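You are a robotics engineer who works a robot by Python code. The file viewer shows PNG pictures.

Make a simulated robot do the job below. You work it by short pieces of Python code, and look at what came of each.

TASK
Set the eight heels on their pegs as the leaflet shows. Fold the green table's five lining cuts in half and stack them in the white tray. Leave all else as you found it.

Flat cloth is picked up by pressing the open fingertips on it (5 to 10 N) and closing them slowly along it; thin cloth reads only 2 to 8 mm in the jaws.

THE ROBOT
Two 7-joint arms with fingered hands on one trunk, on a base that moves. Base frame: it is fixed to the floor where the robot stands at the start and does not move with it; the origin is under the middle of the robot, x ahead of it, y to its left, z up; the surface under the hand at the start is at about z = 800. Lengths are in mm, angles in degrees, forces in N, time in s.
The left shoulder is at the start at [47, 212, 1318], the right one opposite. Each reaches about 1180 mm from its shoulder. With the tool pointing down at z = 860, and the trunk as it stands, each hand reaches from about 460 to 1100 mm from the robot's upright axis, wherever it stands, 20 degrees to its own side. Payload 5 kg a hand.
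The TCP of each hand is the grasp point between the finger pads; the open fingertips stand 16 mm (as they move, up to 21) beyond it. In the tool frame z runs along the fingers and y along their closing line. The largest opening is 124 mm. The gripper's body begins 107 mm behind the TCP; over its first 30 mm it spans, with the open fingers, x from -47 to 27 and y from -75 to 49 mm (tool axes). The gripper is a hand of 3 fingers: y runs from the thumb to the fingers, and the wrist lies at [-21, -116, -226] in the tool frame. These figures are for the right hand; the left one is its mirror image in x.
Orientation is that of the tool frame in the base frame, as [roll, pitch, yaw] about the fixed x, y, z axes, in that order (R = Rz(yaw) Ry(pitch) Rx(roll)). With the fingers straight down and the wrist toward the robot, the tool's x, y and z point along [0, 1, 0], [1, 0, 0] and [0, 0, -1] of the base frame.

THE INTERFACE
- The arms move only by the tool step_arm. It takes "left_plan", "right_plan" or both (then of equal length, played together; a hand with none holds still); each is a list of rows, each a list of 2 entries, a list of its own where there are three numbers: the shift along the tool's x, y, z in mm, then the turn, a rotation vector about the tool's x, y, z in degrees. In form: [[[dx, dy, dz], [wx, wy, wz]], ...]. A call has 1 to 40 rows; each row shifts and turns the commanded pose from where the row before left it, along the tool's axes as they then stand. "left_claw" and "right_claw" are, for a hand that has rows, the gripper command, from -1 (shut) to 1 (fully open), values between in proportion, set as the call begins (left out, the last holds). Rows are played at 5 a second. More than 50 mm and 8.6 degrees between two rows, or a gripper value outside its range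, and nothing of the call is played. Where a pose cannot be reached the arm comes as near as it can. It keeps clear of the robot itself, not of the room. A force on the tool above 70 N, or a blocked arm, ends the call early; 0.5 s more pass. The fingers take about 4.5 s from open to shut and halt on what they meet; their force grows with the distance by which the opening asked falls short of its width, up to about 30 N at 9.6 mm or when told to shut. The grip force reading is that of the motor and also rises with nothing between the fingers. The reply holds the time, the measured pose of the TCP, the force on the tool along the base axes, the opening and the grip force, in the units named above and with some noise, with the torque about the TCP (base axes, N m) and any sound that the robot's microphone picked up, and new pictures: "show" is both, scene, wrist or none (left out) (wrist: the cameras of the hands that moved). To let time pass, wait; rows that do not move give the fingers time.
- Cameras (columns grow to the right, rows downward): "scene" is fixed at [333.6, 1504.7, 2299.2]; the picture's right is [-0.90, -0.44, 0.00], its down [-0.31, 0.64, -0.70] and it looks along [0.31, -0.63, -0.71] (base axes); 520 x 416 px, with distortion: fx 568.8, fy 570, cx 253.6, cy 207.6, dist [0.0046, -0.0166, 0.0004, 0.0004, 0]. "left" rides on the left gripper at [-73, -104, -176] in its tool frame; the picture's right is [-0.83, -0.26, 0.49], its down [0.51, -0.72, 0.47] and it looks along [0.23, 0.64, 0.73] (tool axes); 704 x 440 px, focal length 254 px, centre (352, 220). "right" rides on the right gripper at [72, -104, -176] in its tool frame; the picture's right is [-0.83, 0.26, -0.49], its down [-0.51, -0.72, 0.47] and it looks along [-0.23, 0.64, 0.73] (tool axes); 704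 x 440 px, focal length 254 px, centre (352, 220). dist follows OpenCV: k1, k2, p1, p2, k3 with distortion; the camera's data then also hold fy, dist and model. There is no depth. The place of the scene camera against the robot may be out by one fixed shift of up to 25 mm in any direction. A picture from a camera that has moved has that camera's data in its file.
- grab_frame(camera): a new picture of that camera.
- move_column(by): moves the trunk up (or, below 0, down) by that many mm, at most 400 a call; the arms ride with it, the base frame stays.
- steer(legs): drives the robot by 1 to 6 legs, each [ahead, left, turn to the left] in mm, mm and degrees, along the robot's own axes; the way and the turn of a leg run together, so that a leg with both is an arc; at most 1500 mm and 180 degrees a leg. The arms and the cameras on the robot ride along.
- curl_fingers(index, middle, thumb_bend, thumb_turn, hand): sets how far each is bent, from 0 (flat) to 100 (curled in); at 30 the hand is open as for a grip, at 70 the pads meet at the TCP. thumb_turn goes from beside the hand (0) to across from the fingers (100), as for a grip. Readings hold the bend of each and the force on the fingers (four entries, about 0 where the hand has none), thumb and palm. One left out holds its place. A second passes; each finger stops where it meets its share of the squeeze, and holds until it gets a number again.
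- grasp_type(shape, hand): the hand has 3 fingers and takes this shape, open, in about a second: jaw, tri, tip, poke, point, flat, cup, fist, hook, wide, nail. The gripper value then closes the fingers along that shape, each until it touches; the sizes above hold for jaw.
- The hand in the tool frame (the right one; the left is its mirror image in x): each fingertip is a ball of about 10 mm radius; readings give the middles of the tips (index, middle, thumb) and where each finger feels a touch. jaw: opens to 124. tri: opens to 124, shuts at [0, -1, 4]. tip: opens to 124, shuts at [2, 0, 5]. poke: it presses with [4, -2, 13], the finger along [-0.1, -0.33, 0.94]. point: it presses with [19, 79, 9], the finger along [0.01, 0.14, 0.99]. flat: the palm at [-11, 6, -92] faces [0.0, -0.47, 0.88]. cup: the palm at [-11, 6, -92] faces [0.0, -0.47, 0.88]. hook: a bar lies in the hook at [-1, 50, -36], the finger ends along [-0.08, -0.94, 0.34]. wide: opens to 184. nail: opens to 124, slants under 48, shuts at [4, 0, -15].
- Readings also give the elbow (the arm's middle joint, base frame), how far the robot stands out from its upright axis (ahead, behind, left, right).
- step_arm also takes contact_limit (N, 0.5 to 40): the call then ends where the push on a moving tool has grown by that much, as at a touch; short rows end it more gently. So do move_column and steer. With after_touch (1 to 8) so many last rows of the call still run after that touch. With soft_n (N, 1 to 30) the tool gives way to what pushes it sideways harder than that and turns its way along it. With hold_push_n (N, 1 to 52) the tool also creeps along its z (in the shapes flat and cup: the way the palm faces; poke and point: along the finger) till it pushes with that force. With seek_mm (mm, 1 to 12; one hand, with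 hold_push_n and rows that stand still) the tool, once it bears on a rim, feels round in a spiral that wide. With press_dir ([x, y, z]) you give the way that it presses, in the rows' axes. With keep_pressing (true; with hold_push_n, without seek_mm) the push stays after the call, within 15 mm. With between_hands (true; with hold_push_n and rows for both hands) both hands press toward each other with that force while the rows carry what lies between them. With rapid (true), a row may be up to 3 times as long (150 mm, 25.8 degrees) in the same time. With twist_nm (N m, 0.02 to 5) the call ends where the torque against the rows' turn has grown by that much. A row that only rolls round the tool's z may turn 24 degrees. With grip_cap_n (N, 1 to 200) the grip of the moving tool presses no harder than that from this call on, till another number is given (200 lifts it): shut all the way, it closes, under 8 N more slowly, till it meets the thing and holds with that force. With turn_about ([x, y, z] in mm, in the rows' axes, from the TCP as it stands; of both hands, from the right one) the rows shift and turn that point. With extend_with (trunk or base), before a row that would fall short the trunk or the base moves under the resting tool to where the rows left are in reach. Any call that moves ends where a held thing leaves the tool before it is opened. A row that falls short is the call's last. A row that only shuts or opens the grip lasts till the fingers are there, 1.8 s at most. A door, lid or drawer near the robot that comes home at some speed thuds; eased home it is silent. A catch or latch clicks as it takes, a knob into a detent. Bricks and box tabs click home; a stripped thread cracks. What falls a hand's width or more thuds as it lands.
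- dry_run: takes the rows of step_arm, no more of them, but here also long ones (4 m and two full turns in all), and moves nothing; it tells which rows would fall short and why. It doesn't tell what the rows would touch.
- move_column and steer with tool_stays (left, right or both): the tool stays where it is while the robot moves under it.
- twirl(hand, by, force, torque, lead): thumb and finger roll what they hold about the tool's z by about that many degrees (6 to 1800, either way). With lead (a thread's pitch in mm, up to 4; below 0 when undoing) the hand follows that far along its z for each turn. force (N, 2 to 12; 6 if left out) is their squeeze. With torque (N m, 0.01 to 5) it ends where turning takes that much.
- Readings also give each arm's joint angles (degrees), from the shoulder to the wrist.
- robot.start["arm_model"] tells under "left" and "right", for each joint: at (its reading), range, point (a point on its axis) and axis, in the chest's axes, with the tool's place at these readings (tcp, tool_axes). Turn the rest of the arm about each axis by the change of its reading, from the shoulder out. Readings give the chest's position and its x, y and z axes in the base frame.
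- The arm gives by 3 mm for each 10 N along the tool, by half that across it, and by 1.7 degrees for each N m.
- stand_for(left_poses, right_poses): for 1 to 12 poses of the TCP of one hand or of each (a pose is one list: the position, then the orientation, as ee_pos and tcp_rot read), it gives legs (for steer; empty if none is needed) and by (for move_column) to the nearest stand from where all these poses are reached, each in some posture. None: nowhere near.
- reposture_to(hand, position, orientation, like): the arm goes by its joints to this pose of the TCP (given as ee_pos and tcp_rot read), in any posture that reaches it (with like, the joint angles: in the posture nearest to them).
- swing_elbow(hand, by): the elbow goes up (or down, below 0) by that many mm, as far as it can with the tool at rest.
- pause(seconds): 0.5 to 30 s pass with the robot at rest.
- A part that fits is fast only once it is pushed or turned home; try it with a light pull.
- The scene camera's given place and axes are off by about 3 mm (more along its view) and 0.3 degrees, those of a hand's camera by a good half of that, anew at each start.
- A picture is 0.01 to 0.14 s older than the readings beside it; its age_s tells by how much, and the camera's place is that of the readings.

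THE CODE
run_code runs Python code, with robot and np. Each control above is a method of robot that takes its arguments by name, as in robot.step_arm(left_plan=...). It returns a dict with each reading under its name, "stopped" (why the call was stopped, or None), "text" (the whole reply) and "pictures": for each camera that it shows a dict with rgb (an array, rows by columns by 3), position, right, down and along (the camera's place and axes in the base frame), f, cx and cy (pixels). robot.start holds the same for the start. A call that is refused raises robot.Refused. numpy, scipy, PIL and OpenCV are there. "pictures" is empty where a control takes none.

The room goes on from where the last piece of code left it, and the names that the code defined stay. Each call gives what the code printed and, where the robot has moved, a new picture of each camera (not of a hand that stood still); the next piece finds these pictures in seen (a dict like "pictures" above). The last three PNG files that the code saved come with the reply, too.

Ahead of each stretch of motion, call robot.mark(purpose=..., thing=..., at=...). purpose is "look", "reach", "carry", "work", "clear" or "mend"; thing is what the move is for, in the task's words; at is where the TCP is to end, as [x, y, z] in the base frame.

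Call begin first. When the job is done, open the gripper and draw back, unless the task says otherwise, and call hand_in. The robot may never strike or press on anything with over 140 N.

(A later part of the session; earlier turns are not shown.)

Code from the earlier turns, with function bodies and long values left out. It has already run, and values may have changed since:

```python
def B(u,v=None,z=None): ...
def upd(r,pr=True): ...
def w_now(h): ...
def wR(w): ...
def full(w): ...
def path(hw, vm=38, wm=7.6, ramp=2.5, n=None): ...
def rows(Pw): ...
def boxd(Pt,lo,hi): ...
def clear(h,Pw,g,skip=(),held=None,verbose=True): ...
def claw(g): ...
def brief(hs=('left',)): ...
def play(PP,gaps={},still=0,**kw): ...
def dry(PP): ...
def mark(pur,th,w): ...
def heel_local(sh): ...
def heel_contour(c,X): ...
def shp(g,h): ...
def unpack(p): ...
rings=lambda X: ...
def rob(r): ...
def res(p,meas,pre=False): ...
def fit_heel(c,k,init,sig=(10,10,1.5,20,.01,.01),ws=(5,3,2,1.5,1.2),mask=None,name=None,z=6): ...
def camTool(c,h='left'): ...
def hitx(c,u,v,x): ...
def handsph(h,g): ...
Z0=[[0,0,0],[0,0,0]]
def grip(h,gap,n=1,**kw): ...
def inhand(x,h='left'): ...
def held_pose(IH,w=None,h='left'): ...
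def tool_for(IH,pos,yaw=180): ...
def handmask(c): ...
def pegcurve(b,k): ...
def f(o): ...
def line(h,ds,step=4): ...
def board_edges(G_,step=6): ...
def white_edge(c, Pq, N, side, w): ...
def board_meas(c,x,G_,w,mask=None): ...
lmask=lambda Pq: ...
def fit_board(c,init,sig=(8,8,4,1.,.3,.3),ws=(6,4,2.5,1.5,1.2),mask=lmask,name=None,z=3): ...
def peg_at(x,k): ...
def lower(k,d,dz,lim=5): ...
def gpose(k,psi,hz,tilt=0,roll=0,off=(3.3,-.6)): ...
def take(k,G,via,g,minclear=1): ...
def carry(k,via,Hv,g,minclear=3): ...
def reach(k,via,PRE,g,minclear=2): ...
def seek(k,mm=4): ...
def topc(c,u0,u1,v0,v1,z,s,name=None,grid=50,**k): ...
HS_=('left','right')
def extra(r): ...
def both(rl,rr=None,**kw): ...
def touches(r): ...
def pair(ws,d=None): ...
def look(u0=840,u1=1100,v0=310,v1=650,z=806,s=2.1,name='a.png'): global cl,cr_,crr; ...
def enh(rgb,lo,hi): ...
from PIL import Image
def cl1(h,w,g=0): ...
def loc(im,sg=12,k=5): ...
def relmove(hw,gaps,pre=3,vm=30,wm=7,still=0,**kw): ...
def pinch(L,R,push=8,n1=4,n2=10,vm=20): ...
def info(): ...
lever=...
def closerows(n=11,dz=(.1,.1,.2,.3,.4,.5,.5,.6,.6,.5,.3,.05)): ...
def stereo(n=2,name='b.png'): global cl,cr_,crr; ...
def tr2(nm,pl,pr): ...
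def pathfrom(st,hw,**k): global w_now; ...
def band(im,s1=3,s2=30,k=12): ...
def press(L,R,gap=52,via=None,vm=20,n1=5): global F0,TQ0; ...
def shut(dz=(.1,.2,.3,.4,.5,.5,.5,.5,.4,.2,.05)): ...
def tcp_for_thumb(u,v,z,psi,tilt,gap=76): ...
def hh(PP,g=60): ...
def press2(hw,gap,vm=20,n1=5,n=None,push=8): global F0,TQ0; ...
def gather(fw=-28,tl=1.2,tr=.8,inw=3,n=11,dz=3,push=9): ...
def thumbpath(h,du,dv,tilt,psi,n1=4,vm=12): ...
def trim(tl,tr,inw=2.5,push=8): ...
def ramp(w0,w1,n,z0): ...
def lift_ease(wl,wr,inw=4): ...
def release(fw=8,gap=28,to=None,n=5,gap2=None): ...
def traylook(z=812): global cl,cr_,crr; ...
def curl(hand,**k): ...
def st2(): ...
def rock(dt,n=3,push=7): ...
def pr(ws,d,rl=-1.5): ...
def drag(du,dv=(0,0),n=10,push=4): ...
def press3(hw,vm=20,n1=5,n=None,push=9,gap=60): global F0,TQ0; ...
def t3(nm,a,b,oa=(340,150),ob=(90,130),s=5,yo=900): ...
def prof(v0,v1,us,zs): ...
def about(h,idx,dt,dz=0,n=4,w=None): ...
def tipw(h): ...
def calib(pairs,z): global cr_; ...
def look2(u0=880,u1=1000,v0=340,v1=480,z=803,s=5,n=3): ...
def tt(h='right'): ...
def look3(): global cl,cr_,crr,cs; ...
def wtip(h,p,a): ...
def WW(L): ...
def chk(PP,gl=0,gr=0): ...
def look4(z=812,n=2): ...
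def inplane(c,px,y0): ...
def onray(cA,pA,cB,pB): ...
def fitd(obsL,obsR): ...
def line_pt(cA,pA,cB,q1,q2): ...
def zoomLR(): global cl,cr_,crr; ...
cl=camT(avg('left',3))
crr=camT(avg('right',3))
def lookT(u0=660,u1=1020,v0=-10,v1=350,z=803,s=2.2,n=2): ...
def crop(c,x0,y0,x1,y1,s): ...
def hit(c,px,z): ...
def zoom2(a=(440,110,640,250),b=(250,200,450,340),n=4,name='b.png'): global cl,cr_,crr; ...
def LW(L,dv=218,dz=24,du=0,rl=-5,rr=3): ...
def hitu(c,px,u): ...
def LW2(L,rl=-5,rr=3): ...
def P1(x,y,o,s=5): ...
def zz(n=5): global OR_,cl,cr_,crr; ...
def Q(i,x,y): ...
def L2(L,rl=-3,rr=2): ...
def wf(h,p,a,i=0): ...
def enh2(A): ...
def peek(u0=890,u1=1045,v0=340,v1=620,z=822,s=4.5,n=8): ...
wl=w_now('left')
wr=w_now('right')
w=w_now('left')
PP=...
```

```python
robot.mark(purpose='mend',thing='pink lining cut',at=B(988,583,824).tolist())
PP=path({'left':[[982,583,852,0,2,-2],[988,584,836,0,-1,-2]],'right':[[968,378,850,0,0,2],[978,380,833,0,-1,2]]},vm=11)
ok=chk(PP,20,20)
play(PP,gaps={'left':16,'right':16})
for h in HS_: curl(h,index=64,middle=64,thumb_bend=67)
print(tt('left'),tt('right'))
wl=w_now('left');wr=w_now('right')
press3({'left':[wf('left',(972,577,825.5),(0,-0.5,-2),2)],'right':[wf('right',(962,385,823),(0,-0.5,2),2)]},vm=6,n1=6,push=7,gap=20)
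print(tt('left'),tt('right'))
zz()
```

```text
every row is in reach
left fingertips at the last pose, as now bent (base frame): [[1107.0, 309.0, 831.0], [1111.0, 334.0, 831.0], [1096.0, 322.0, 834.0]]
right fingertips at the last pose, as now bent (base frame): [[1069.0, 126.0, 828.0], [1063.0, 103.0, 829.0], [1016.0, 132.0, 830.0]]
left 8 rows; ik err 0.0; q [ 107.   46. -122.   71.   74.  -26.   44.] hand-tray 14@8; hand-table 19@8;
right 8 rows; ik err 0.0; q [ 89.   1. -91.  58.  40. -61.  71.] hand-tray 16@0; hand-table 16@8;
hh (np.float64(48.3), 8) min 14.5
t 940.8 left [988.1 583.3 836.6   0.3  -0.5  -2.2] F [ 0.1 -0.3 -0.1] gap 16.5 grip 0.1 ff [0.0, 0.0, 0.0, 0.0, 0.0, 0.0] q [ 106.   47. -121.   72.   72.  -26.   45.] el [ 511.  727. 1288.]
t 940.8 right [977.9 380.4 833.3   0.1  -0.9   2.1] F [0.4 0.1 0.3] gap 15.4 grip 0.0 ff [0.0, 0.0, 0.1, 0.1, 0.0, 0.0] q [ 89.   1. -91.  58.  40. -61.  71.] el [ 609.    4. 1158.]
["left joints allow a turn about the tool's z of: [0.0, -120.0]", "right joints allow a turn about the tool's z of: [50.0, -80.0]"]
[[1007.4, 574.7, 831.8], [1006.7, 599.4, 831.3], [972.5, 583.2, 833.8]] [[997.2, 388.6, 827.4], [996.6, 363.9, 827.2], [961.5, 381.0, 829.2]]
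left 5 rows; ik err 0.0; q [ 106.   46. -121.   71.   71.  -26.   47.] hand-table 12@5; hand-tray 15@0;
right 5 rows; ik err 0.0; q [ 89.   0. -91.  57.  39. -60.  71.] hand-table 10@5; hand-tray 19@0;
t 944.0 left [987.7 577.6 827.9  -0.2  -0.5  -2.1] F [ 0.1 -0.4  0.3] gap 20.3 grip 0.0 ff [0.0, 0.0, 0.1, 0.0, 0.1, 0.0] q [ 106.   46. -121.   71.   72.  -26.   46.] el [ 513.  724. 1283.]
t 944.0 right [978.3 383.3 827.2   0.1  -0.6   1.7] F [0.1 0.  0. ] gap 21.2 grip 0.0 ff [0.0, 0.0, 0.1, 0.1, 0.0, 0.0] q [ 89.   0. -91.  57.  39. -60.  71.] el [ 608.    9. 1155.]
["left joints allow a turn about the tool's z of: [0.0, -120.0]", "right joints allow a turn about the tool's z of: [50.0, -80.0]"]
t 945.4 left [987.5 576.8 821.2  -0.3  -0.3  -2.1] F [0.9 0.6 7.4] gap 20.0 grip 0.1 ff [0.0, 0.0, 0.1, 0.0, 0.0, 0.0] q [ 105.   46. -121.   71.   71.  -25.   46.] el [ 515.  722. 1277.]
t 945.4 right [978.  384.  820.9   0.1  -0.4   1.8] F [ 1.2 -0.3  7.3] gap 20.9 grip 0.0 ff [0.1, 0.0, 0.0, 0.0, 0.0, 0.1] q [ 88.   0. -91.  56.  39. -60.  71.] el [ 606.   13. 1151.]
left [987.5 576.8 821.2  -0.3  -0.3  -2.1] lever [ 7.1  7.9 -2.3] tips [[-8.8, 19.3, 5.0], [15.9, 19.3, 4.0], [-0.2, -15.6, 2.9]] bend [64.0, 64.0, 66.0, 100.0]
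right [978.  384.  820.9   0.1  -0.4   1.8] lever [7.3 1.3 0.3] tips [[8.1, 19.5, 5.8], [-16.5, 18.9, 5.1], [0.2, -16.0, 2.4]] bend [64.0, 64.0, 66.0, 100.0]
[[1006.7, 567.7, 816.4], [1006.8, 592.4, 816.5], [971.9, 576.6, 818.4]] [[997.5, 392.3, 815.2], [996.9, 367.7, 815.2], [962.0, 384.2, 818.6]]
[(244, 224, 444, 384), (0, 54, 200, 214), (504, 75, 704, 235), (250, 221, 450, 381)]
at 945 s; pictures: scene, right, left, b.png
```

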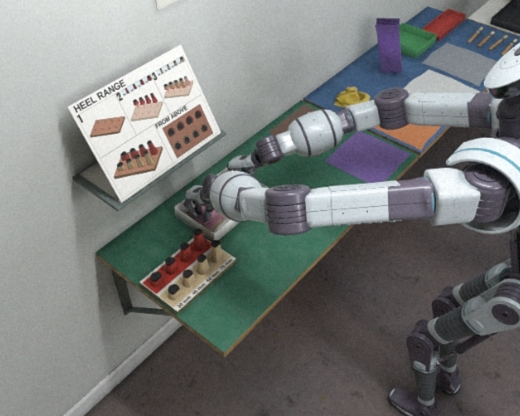

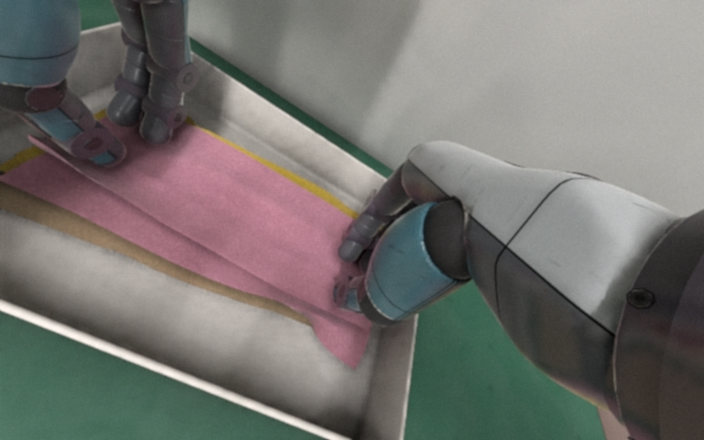

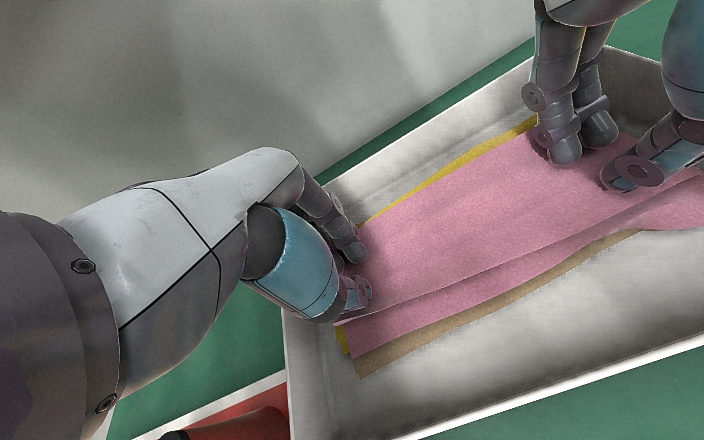

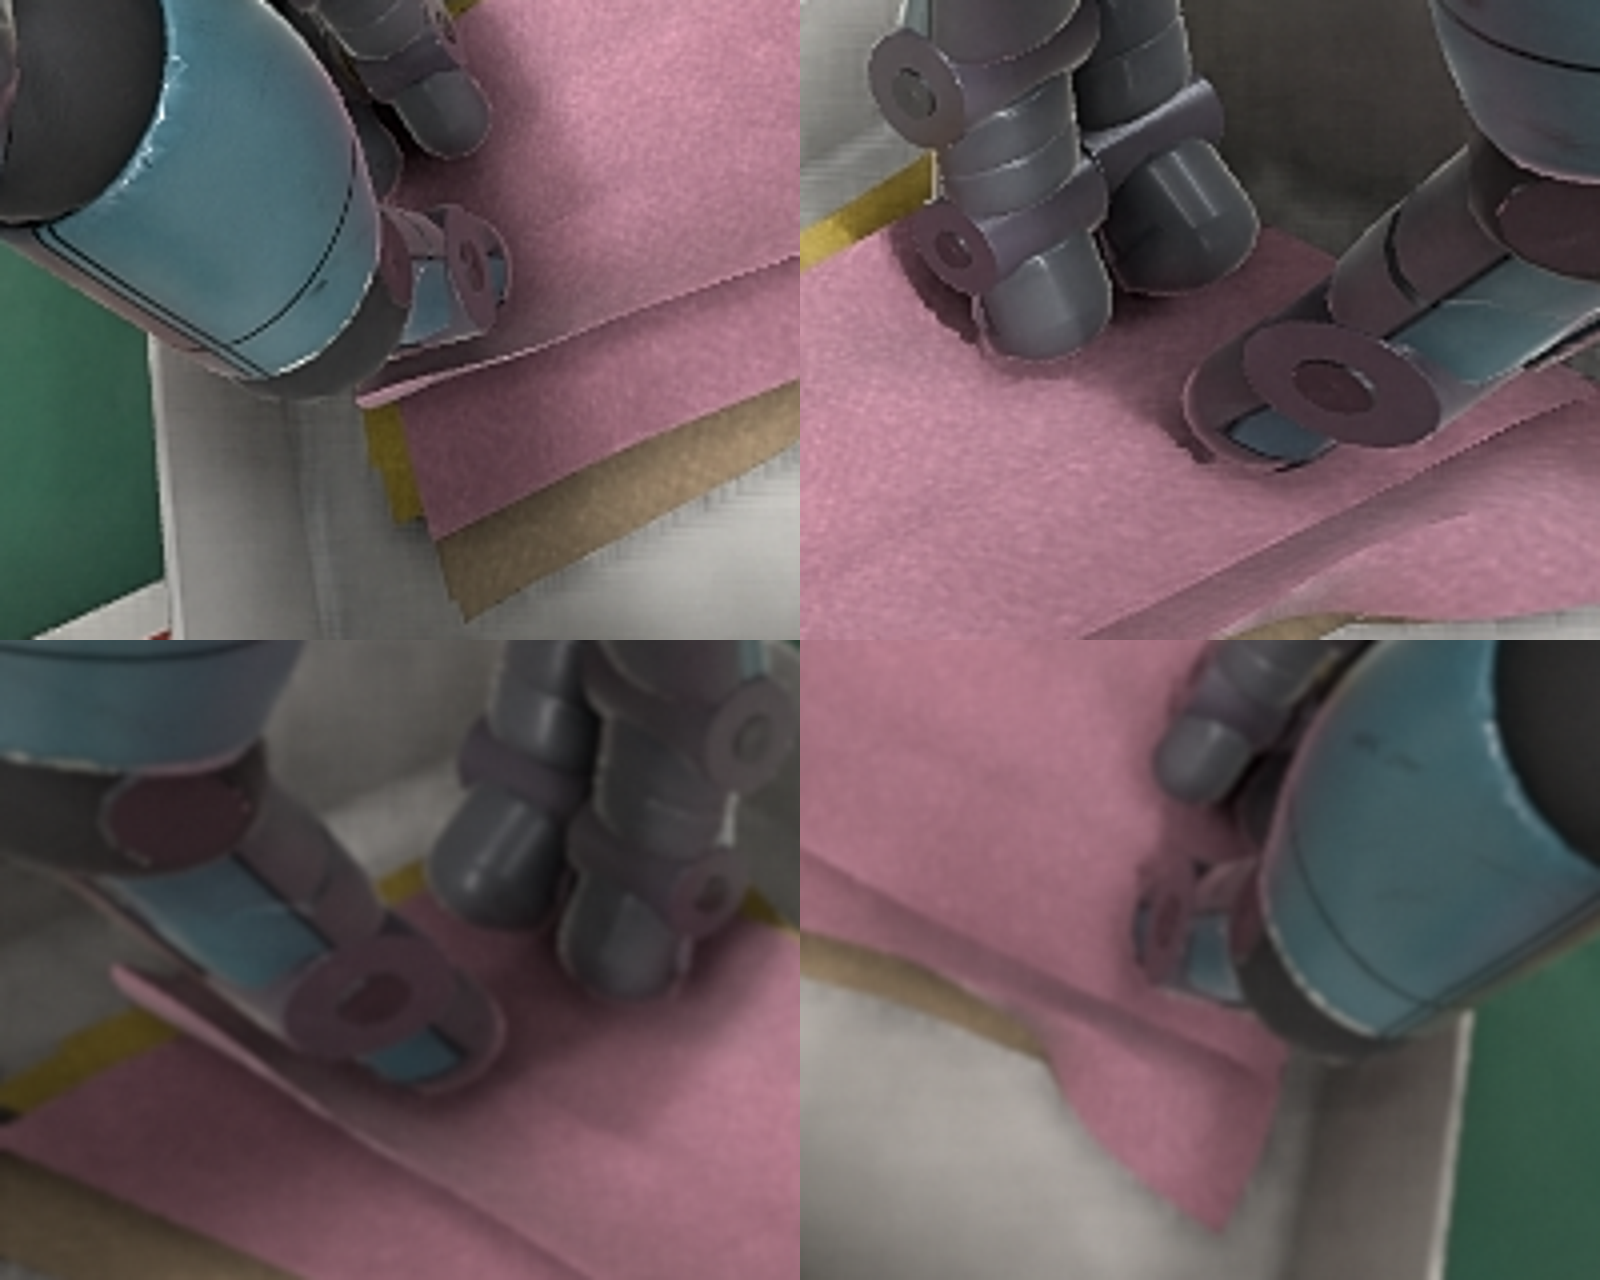

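```python
robot.mark(purpose='mend',thing='pink lining cut',at=B(987,577,821).tolist())
trim(-0.8,-1.8,inw=0,push=7)
for h in HS_: curl(h,thumb_bend=55)
upd(robot.pause(seconds=0.5));st2();print(tt('left'),tt('right'))
peek(890,1060,335,625,818,4.6,6)
```

```text
t 946.2 left [987.7 576.8 821.3  -0.3  -1.   -2. ] F [1.  0.6 6.8] gap 20.0 grip 0.0 ff [0.1, 0.1, 0.0, 0.0, 0.1, 0.1] q [ 105.   46. -121.   70.   73.  -26.   44.] el [ 516.  720. 1278.]
t 946.2 right [978.  384.1 821.3  -0.1  -2.    1.9] F [ 1.9 -0.   6.1] gap 21.2 grip 0.2 ff [0.1, 0.0, 0.0, 0.1, 0.0, 0.0] q [ 88.  -0. -91.  54.  41. -60.  69.] el [ 606.   16. 1152.]
lever [ 6.5  9.7 -7. ] [ 6.1 23.   2.5]
left [988.1 576.5 821.3  -0.3  -1.   -2. ] lever [ 5.1 14.8 -2.3] tips [[-8.9, 17.7, 4.9], [15.9, 19.3, 4.0], [2.2, -32.0, 4.0]] bend [64.0, 65.0, 59.0, 100.0]
right [978.  384.1 821.3  -0.1  -1.9   1.9] lever [ 4.9 25.2  0.2] tips [[8.1, 19.5, 5.8], [-16.6, 18.5, 4.4], [-2.7, -34.0, 3.1]] bend [64.0, 64.0, 60.0, 100.0]
[[1005.6, 567.4, 816.4], [1007.4, 592.2, 816.4], [956.0, 578.8, 817.8]] [[997.3, 392.4, 815.1], [996.3, 367.6, 815.7], [943.9, 381.5, 819.2]]
at 949 s; pictures: scene, right, left, b.png, a.png
```

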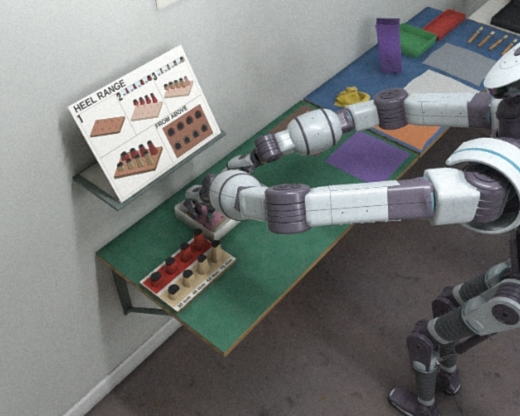

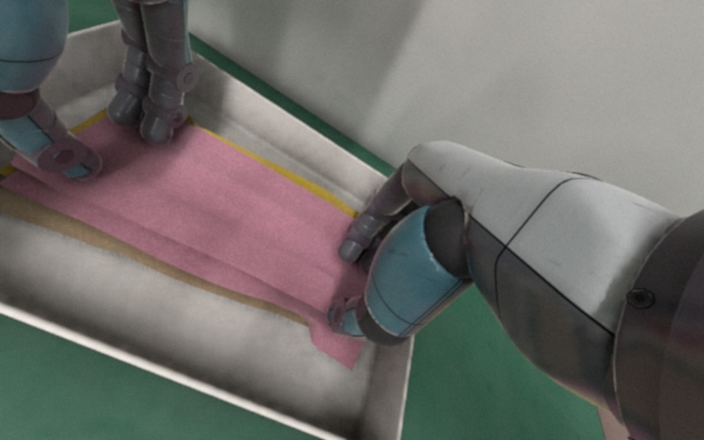

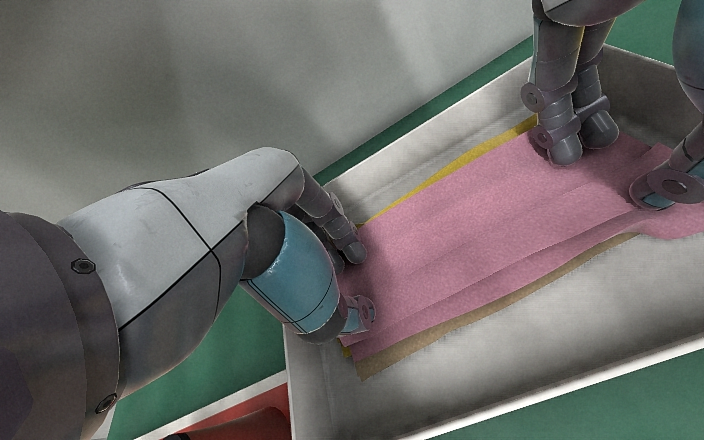

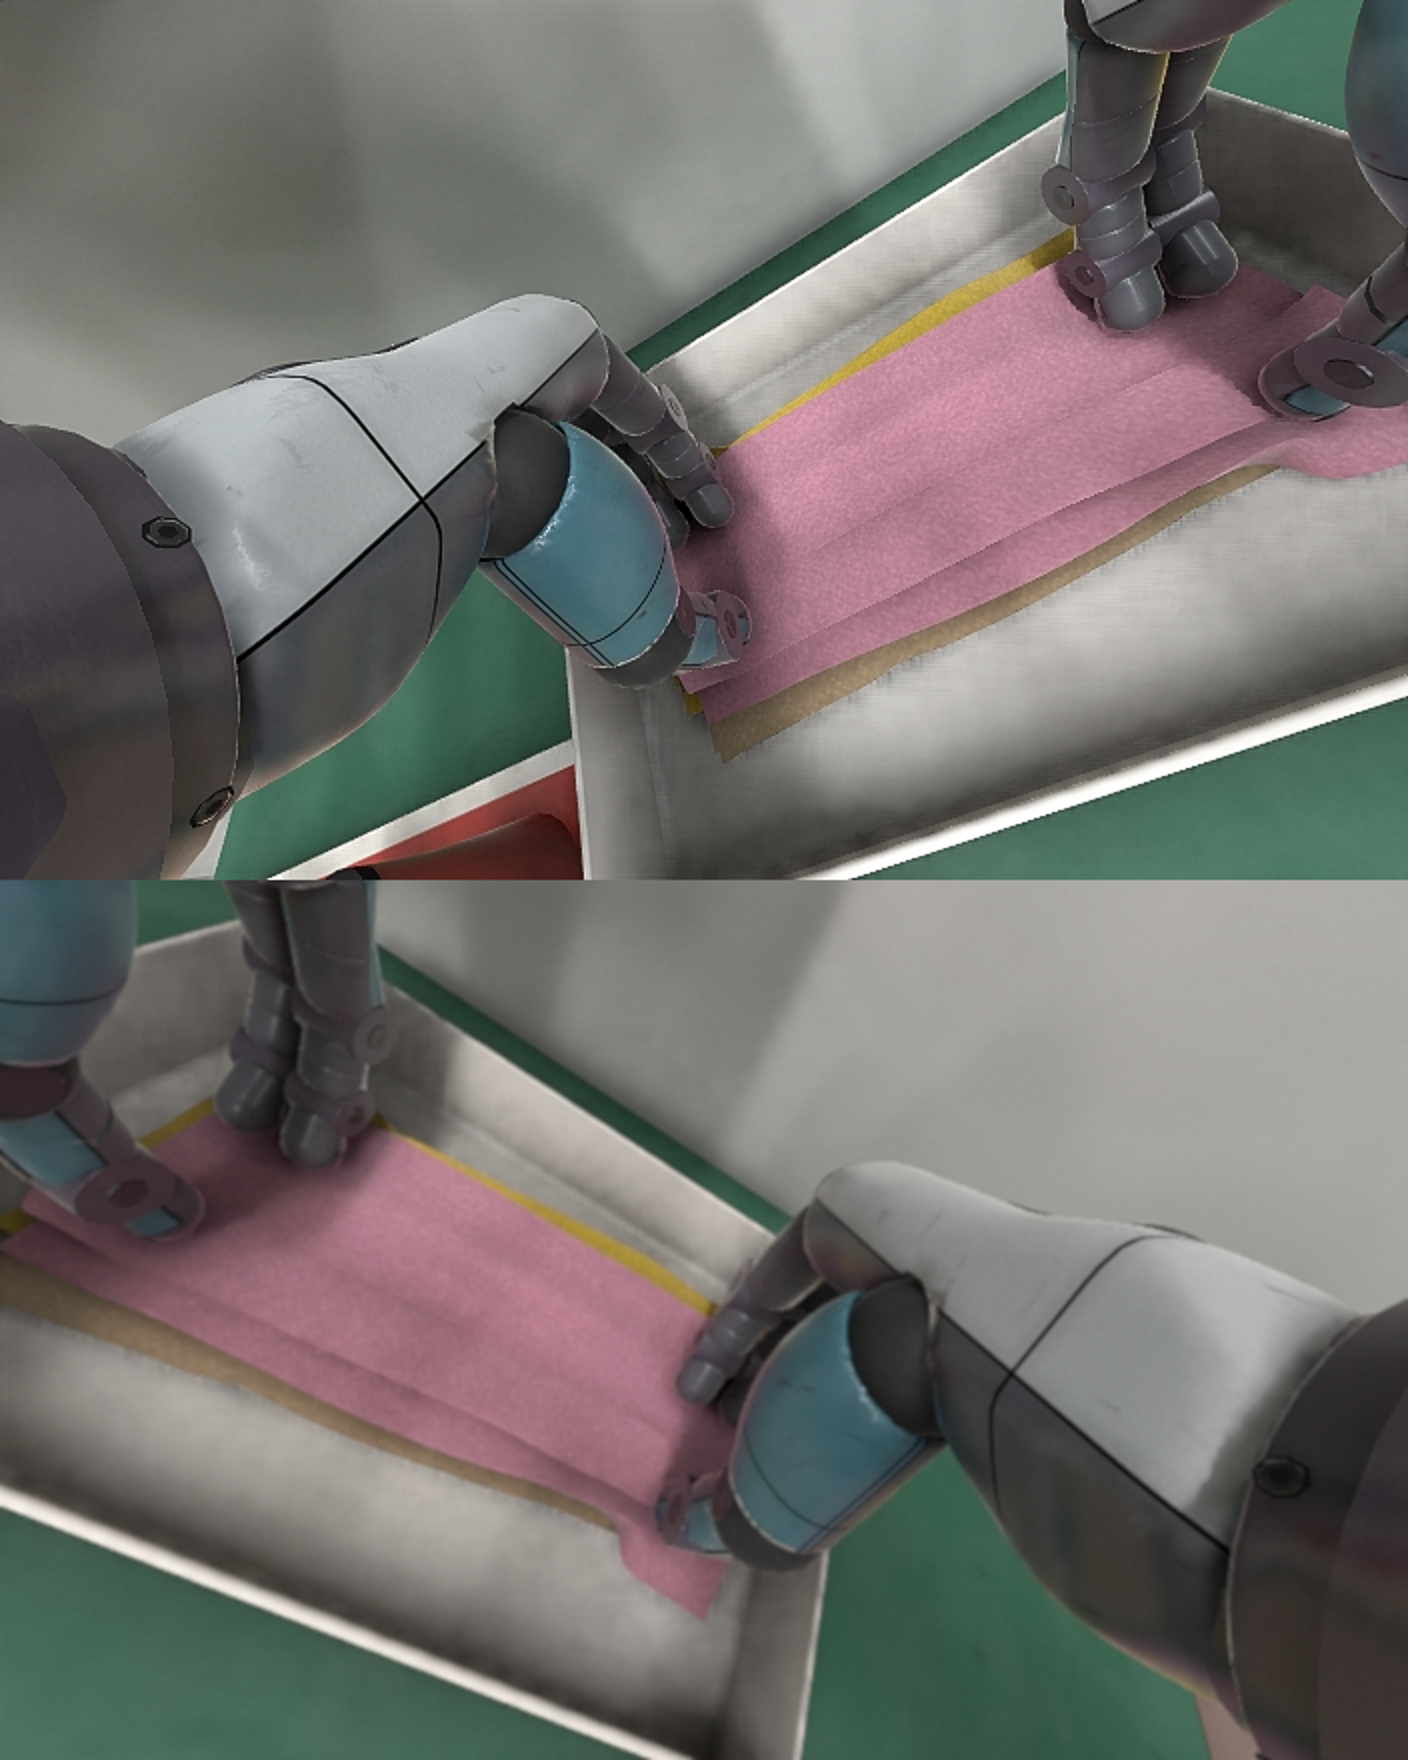

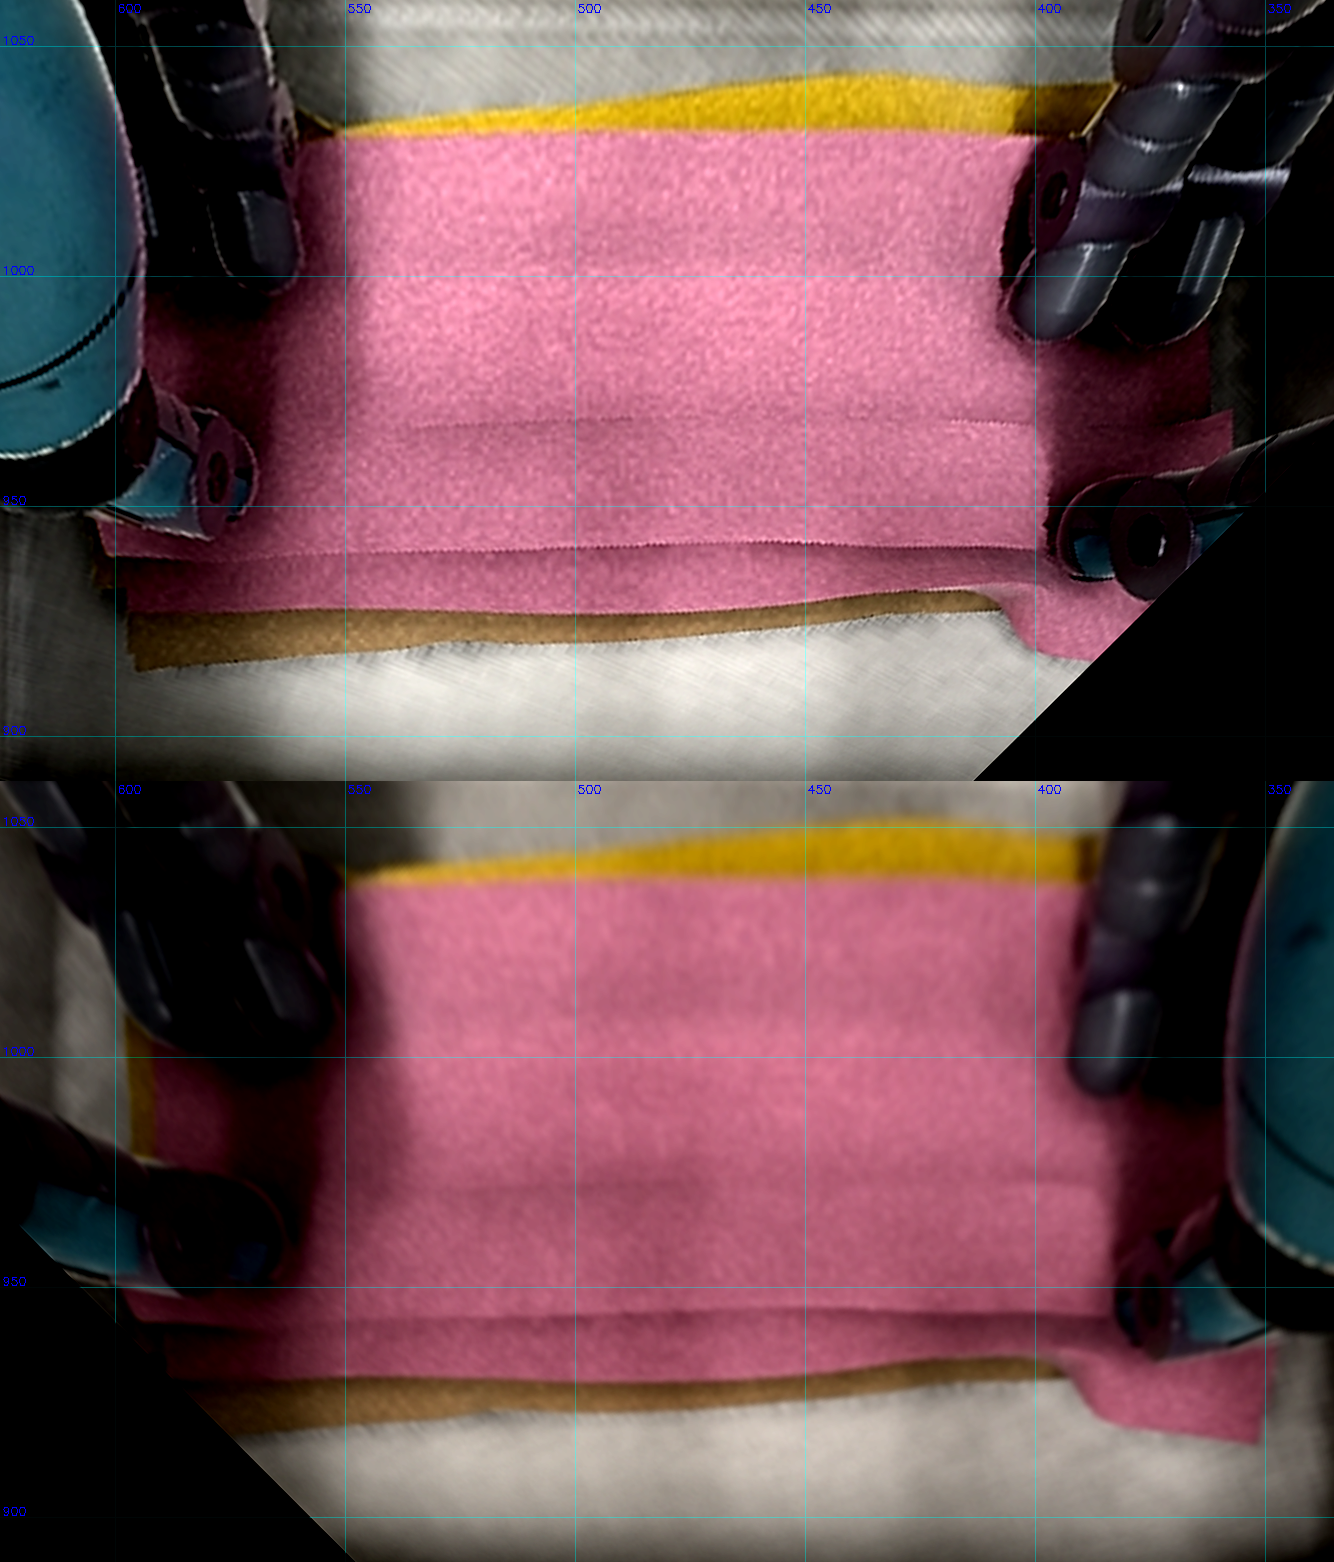

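```python
curl('right',thumb_bend=68);curl('left',thumb_bend=61)
trim(1.6,2.0,inw=0,push=8);st2();print(tt('left'),tt('right'))
```

```text
t 951.3 left [987.4 576.4 821.4  -0.    0.1  -1.9] F [-0.8  0.7  8.1] gap 30.4 grip 0.0 ff [0.1, 0.1, 0.0, 0.0, 0.0, 0.1] q [ 105.   46. -121.   71.   69.  -25.   48.] el [ 515.  723. 1277.]
t 951.3 right [978.1 384.3 820.6  -0.    0.    1.8] F [ 0.6 -0.7  7.4] gap 19.1 grip 0.0 ff [0.0, 0.1, 0.1, 0.1, 0.0, 0.0] q [ 88.   0. -91.  56.  38. -60.  72.] el [ 605.   12. 1149.]
lever [  7.8 -19.9  -5.1] [ 7.4 20.   3.7]
left [987.4 576.4 821.4  -0.    0.1  -1.9] lever [  7.8 -19.9  -5.1] tips [[-8.3, 18.9, 5.3], [15.9, 19.2, 4.2], [0.6, -25.8, 3.7]] bend [64.0, 64.0, 62.0, 100.0]
right [978.1 384.3 820.6  -0.    0.    1.8] lever [ 7.4 20.   3.7] tips [[8.1, 19.5, 5.8], [-16.2, 18.2, 3.0], [-0.3, -13.8, 3.7]] bend [64.0, 65.0, 67.0, 100.0]
[[1006.3, 567.9, 816.4], [1006.6, 592.1, 816.7], [961.6, 576.8, 817.6]] [[997.6, 392.6, 815.1], [996.3, 368.2, 817.1], [964.3, 384.1, 816.9]]
at 951 s; pictures: scene, right, left
```

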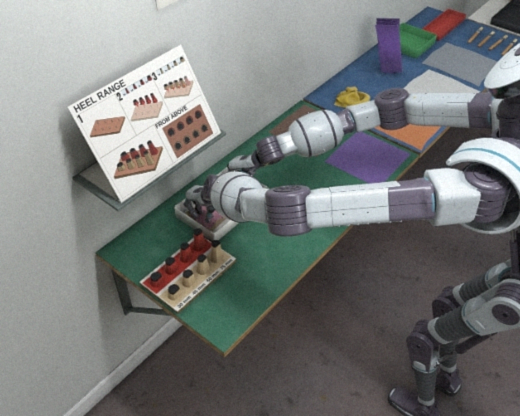

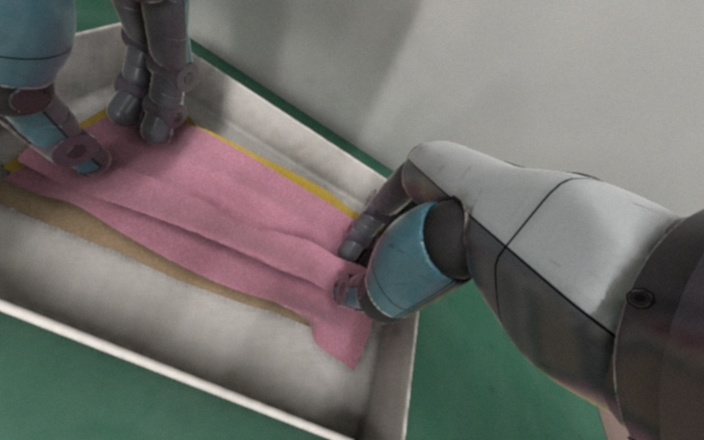

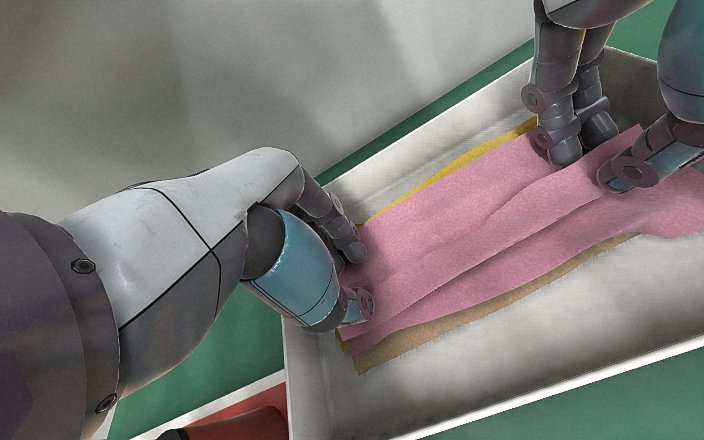

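```python
stereo(8,'a.png')
Image.fromarray(np.vstack([crop(cl,460,100,704,260,6),crop(crr,190,190,434,340,6)])).save('b.png')
```

```text
at 951 s; pictures: a.png, b.png
```

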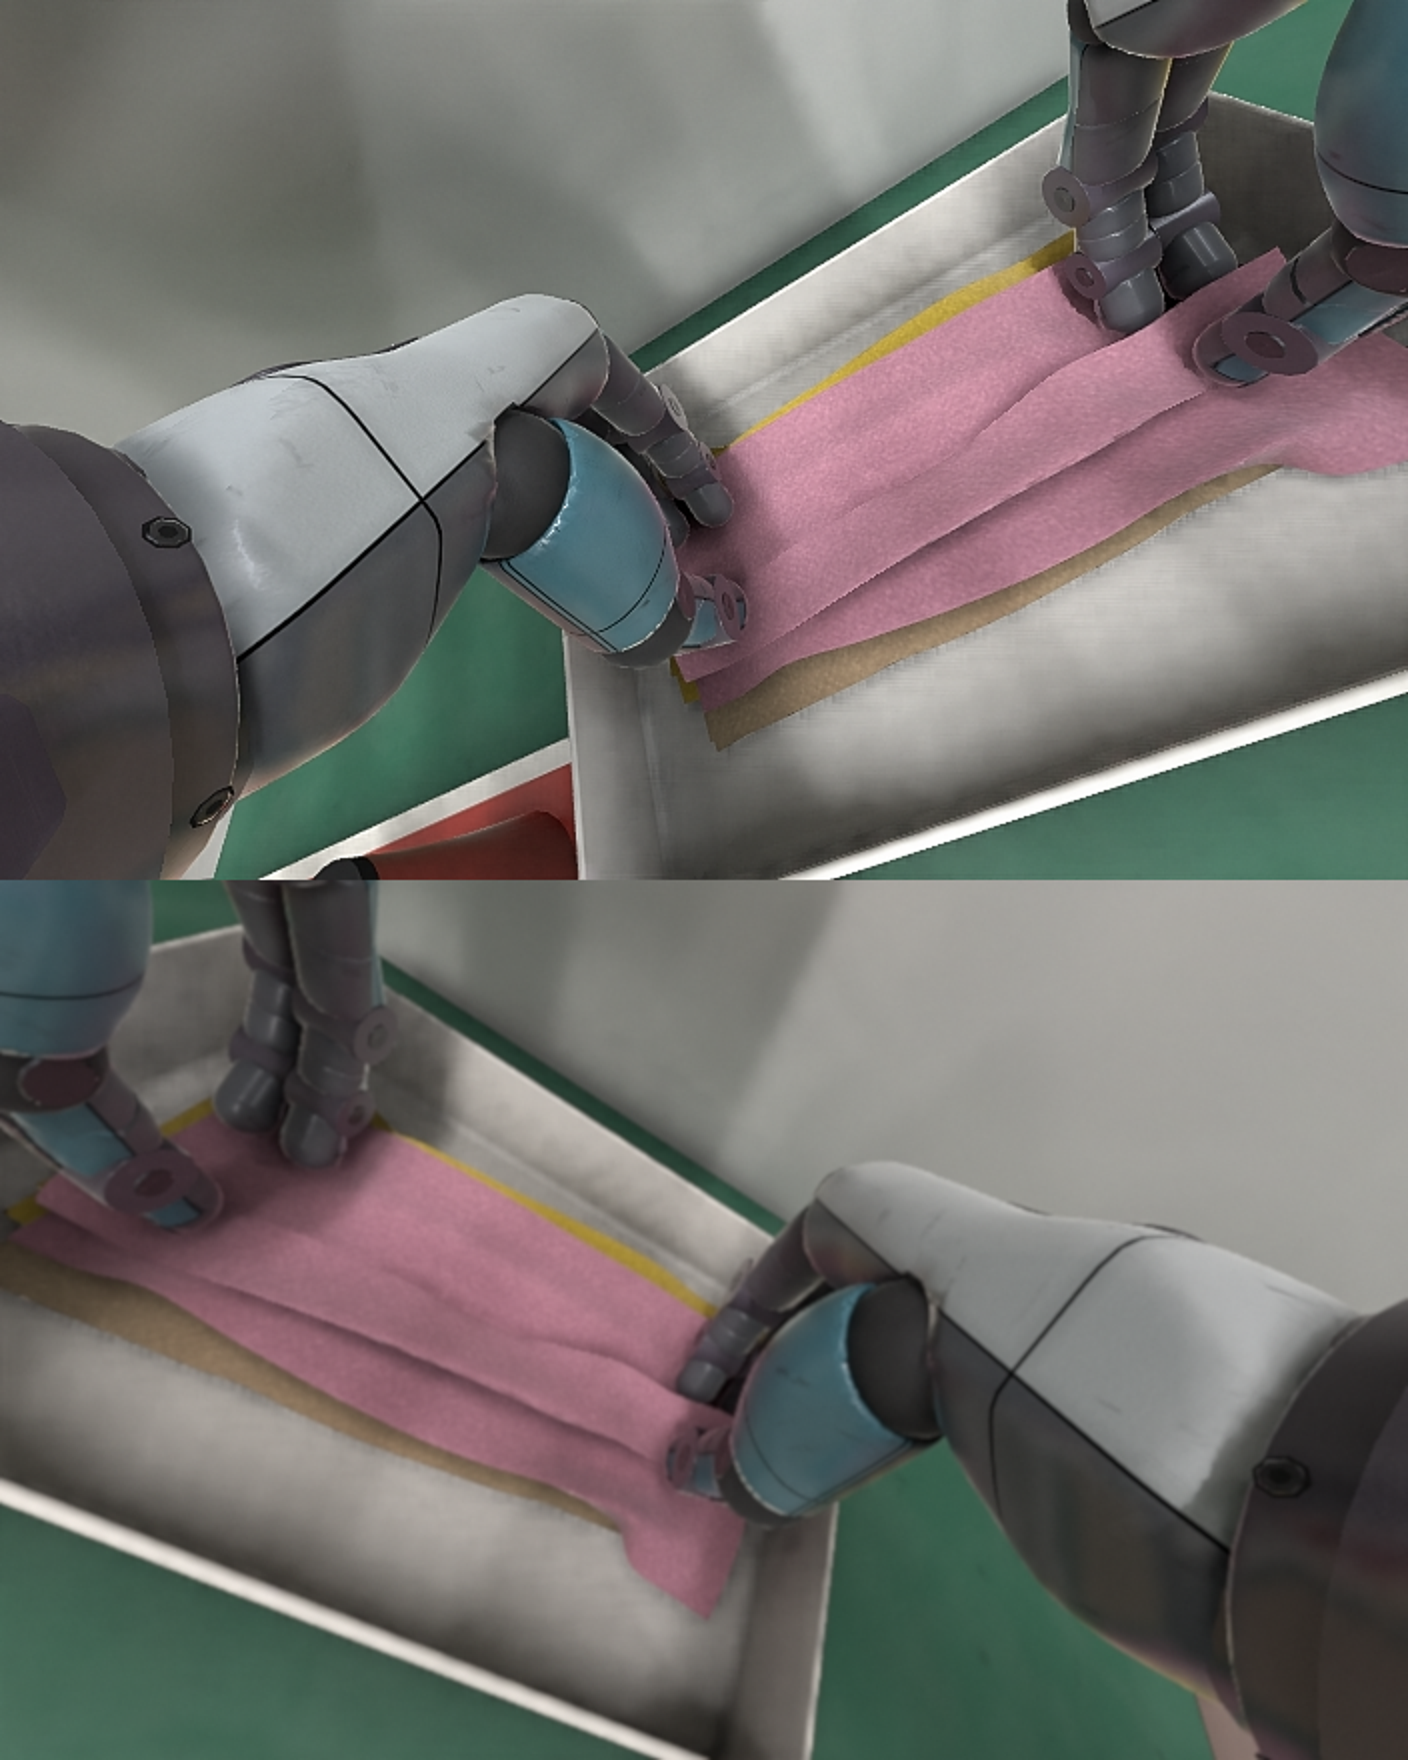

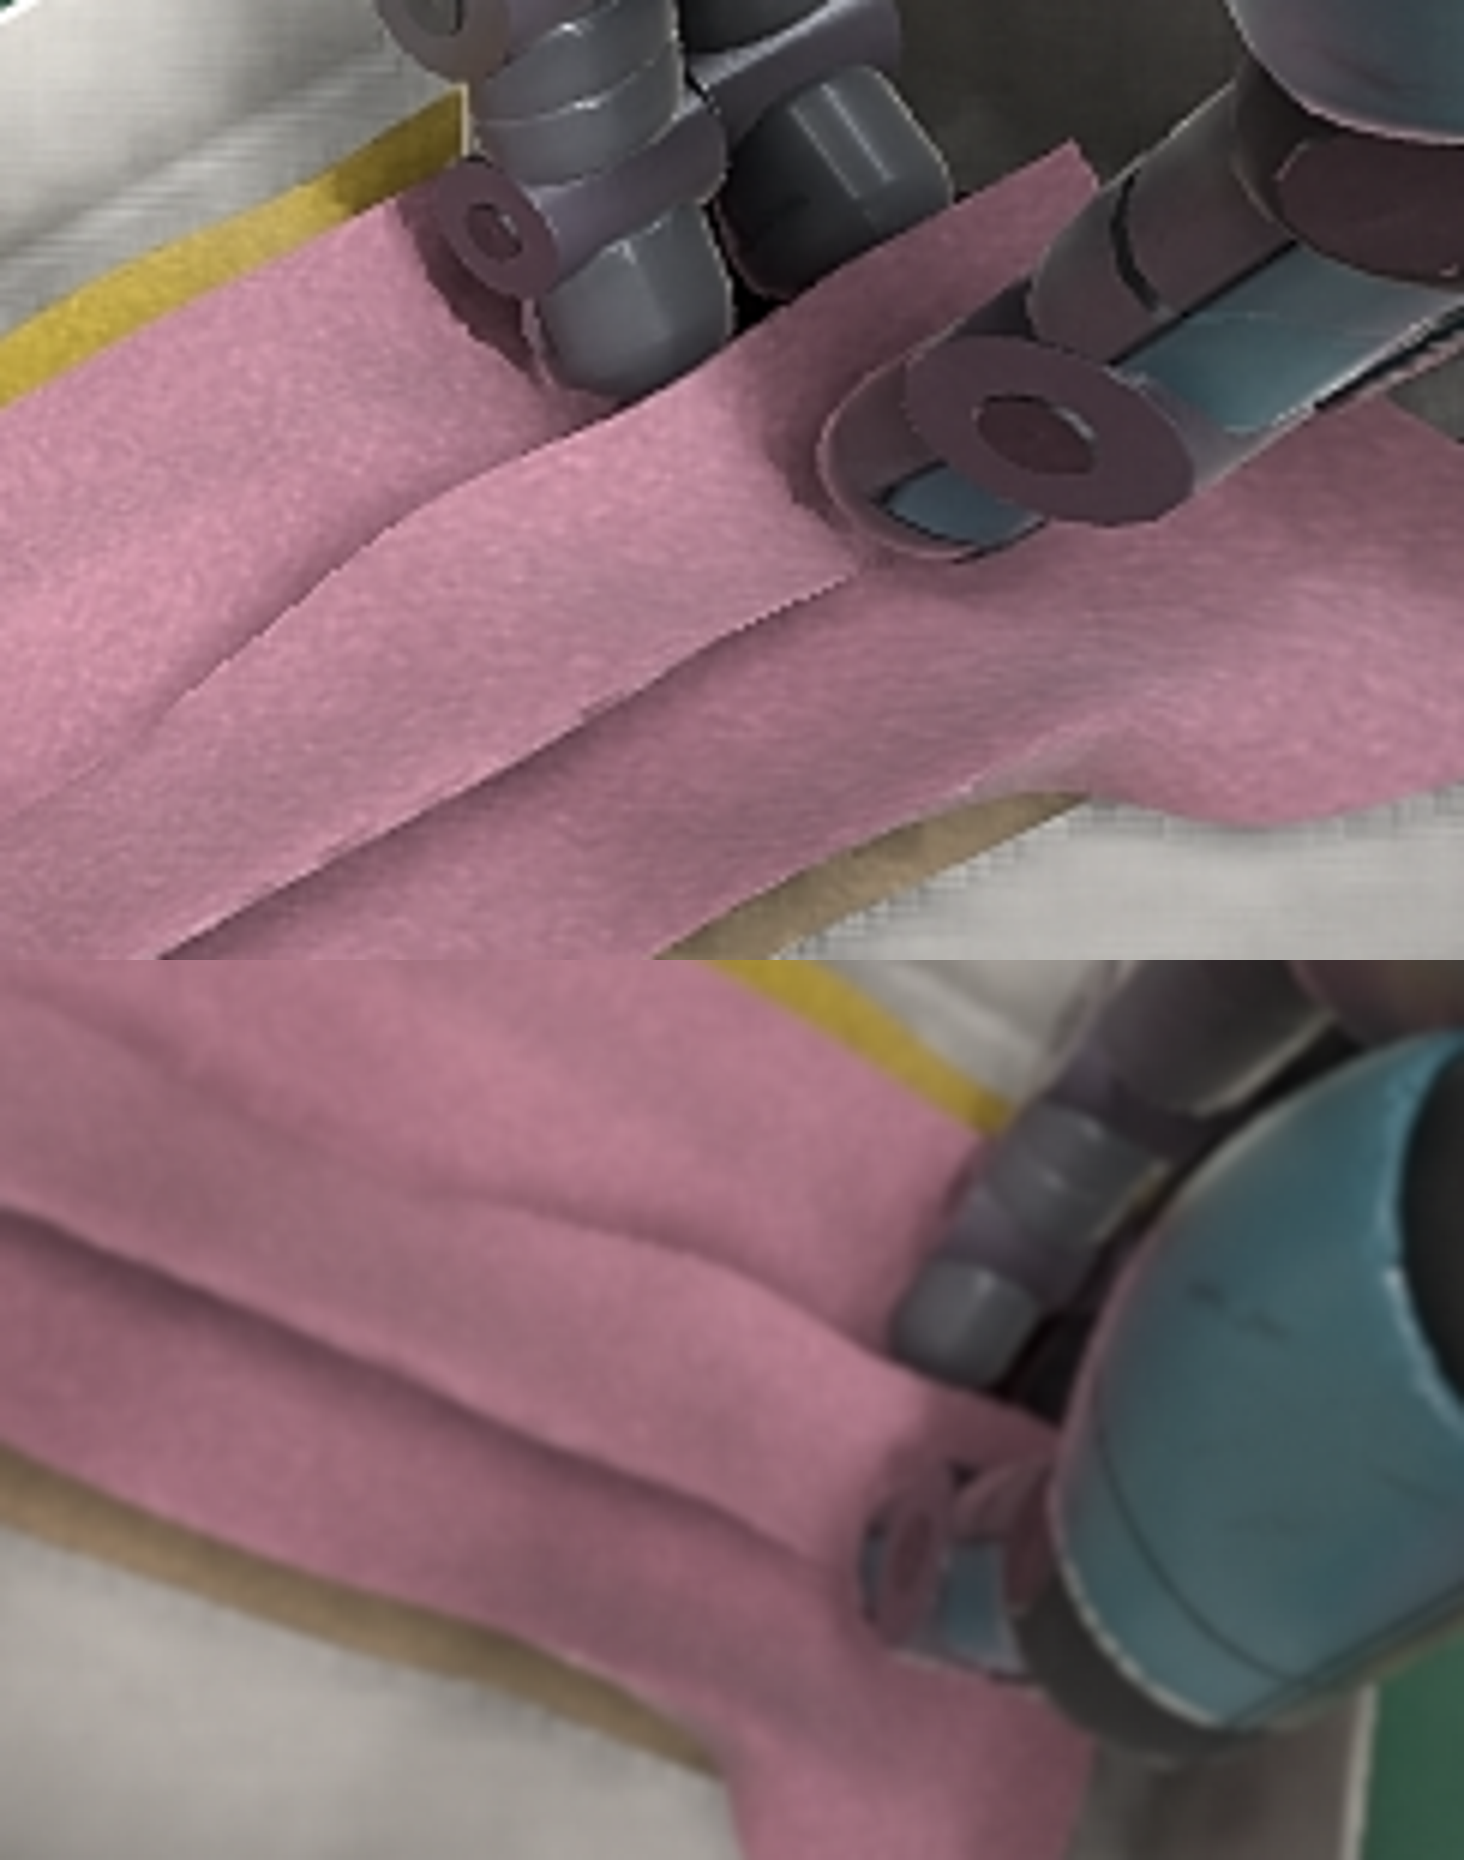

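```python
w=w_now('left')
r=upd(robot.step_arm(left_plan=rows(np.array([w,w+[0,0,0,0,-0.6,0]]))+[Z0],hold_push_n=8));print(lever('left'))
curl('left',thumb_bend=50);print(lever('left'),tt('left'))
zoom2((300,190,500,400),(0,110,200,290),name='a.png')
curl('left',thumb_bend=40);upd(robot.pause(seconds=0.5));print(lever('left'),tt('left'))
zoom2((300,210,500,420),(0,110,200,290),name='b.png')
```

```text
[  7.4 -12.8  -4.7]
[ 5.8  0.5 -8.8] [[1005.2, 567.4, 816.5], [1006.7, 592.3, 816.4], [952.4, 580.0, 818.5]]
[  6.   11.8 -12.5] [[1004.6, 567.4, 815.9], [1006.1, 592.4, 815.8], [932.6, 581.5, 818.1]]
at 955 s; pictures: scene, left
```

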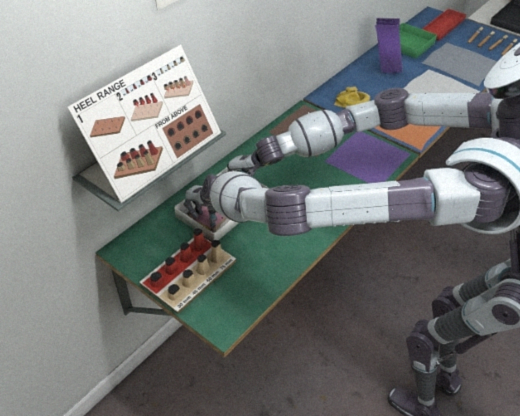

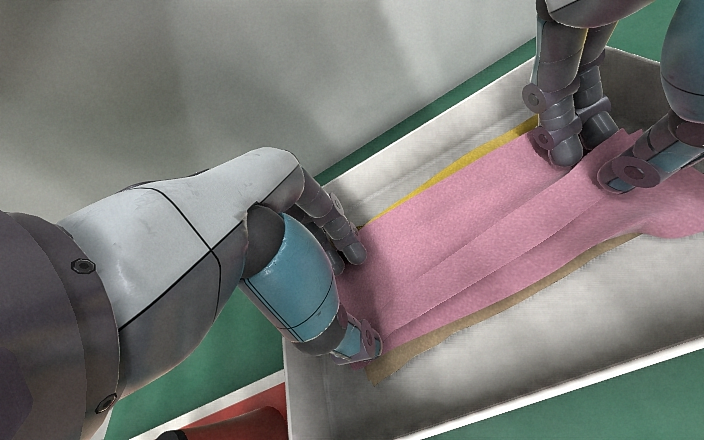

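```python
peek(890,1060,335,625,818,4.6,8)
```

```text
at 955 s; pictures: b.png, a.png
```

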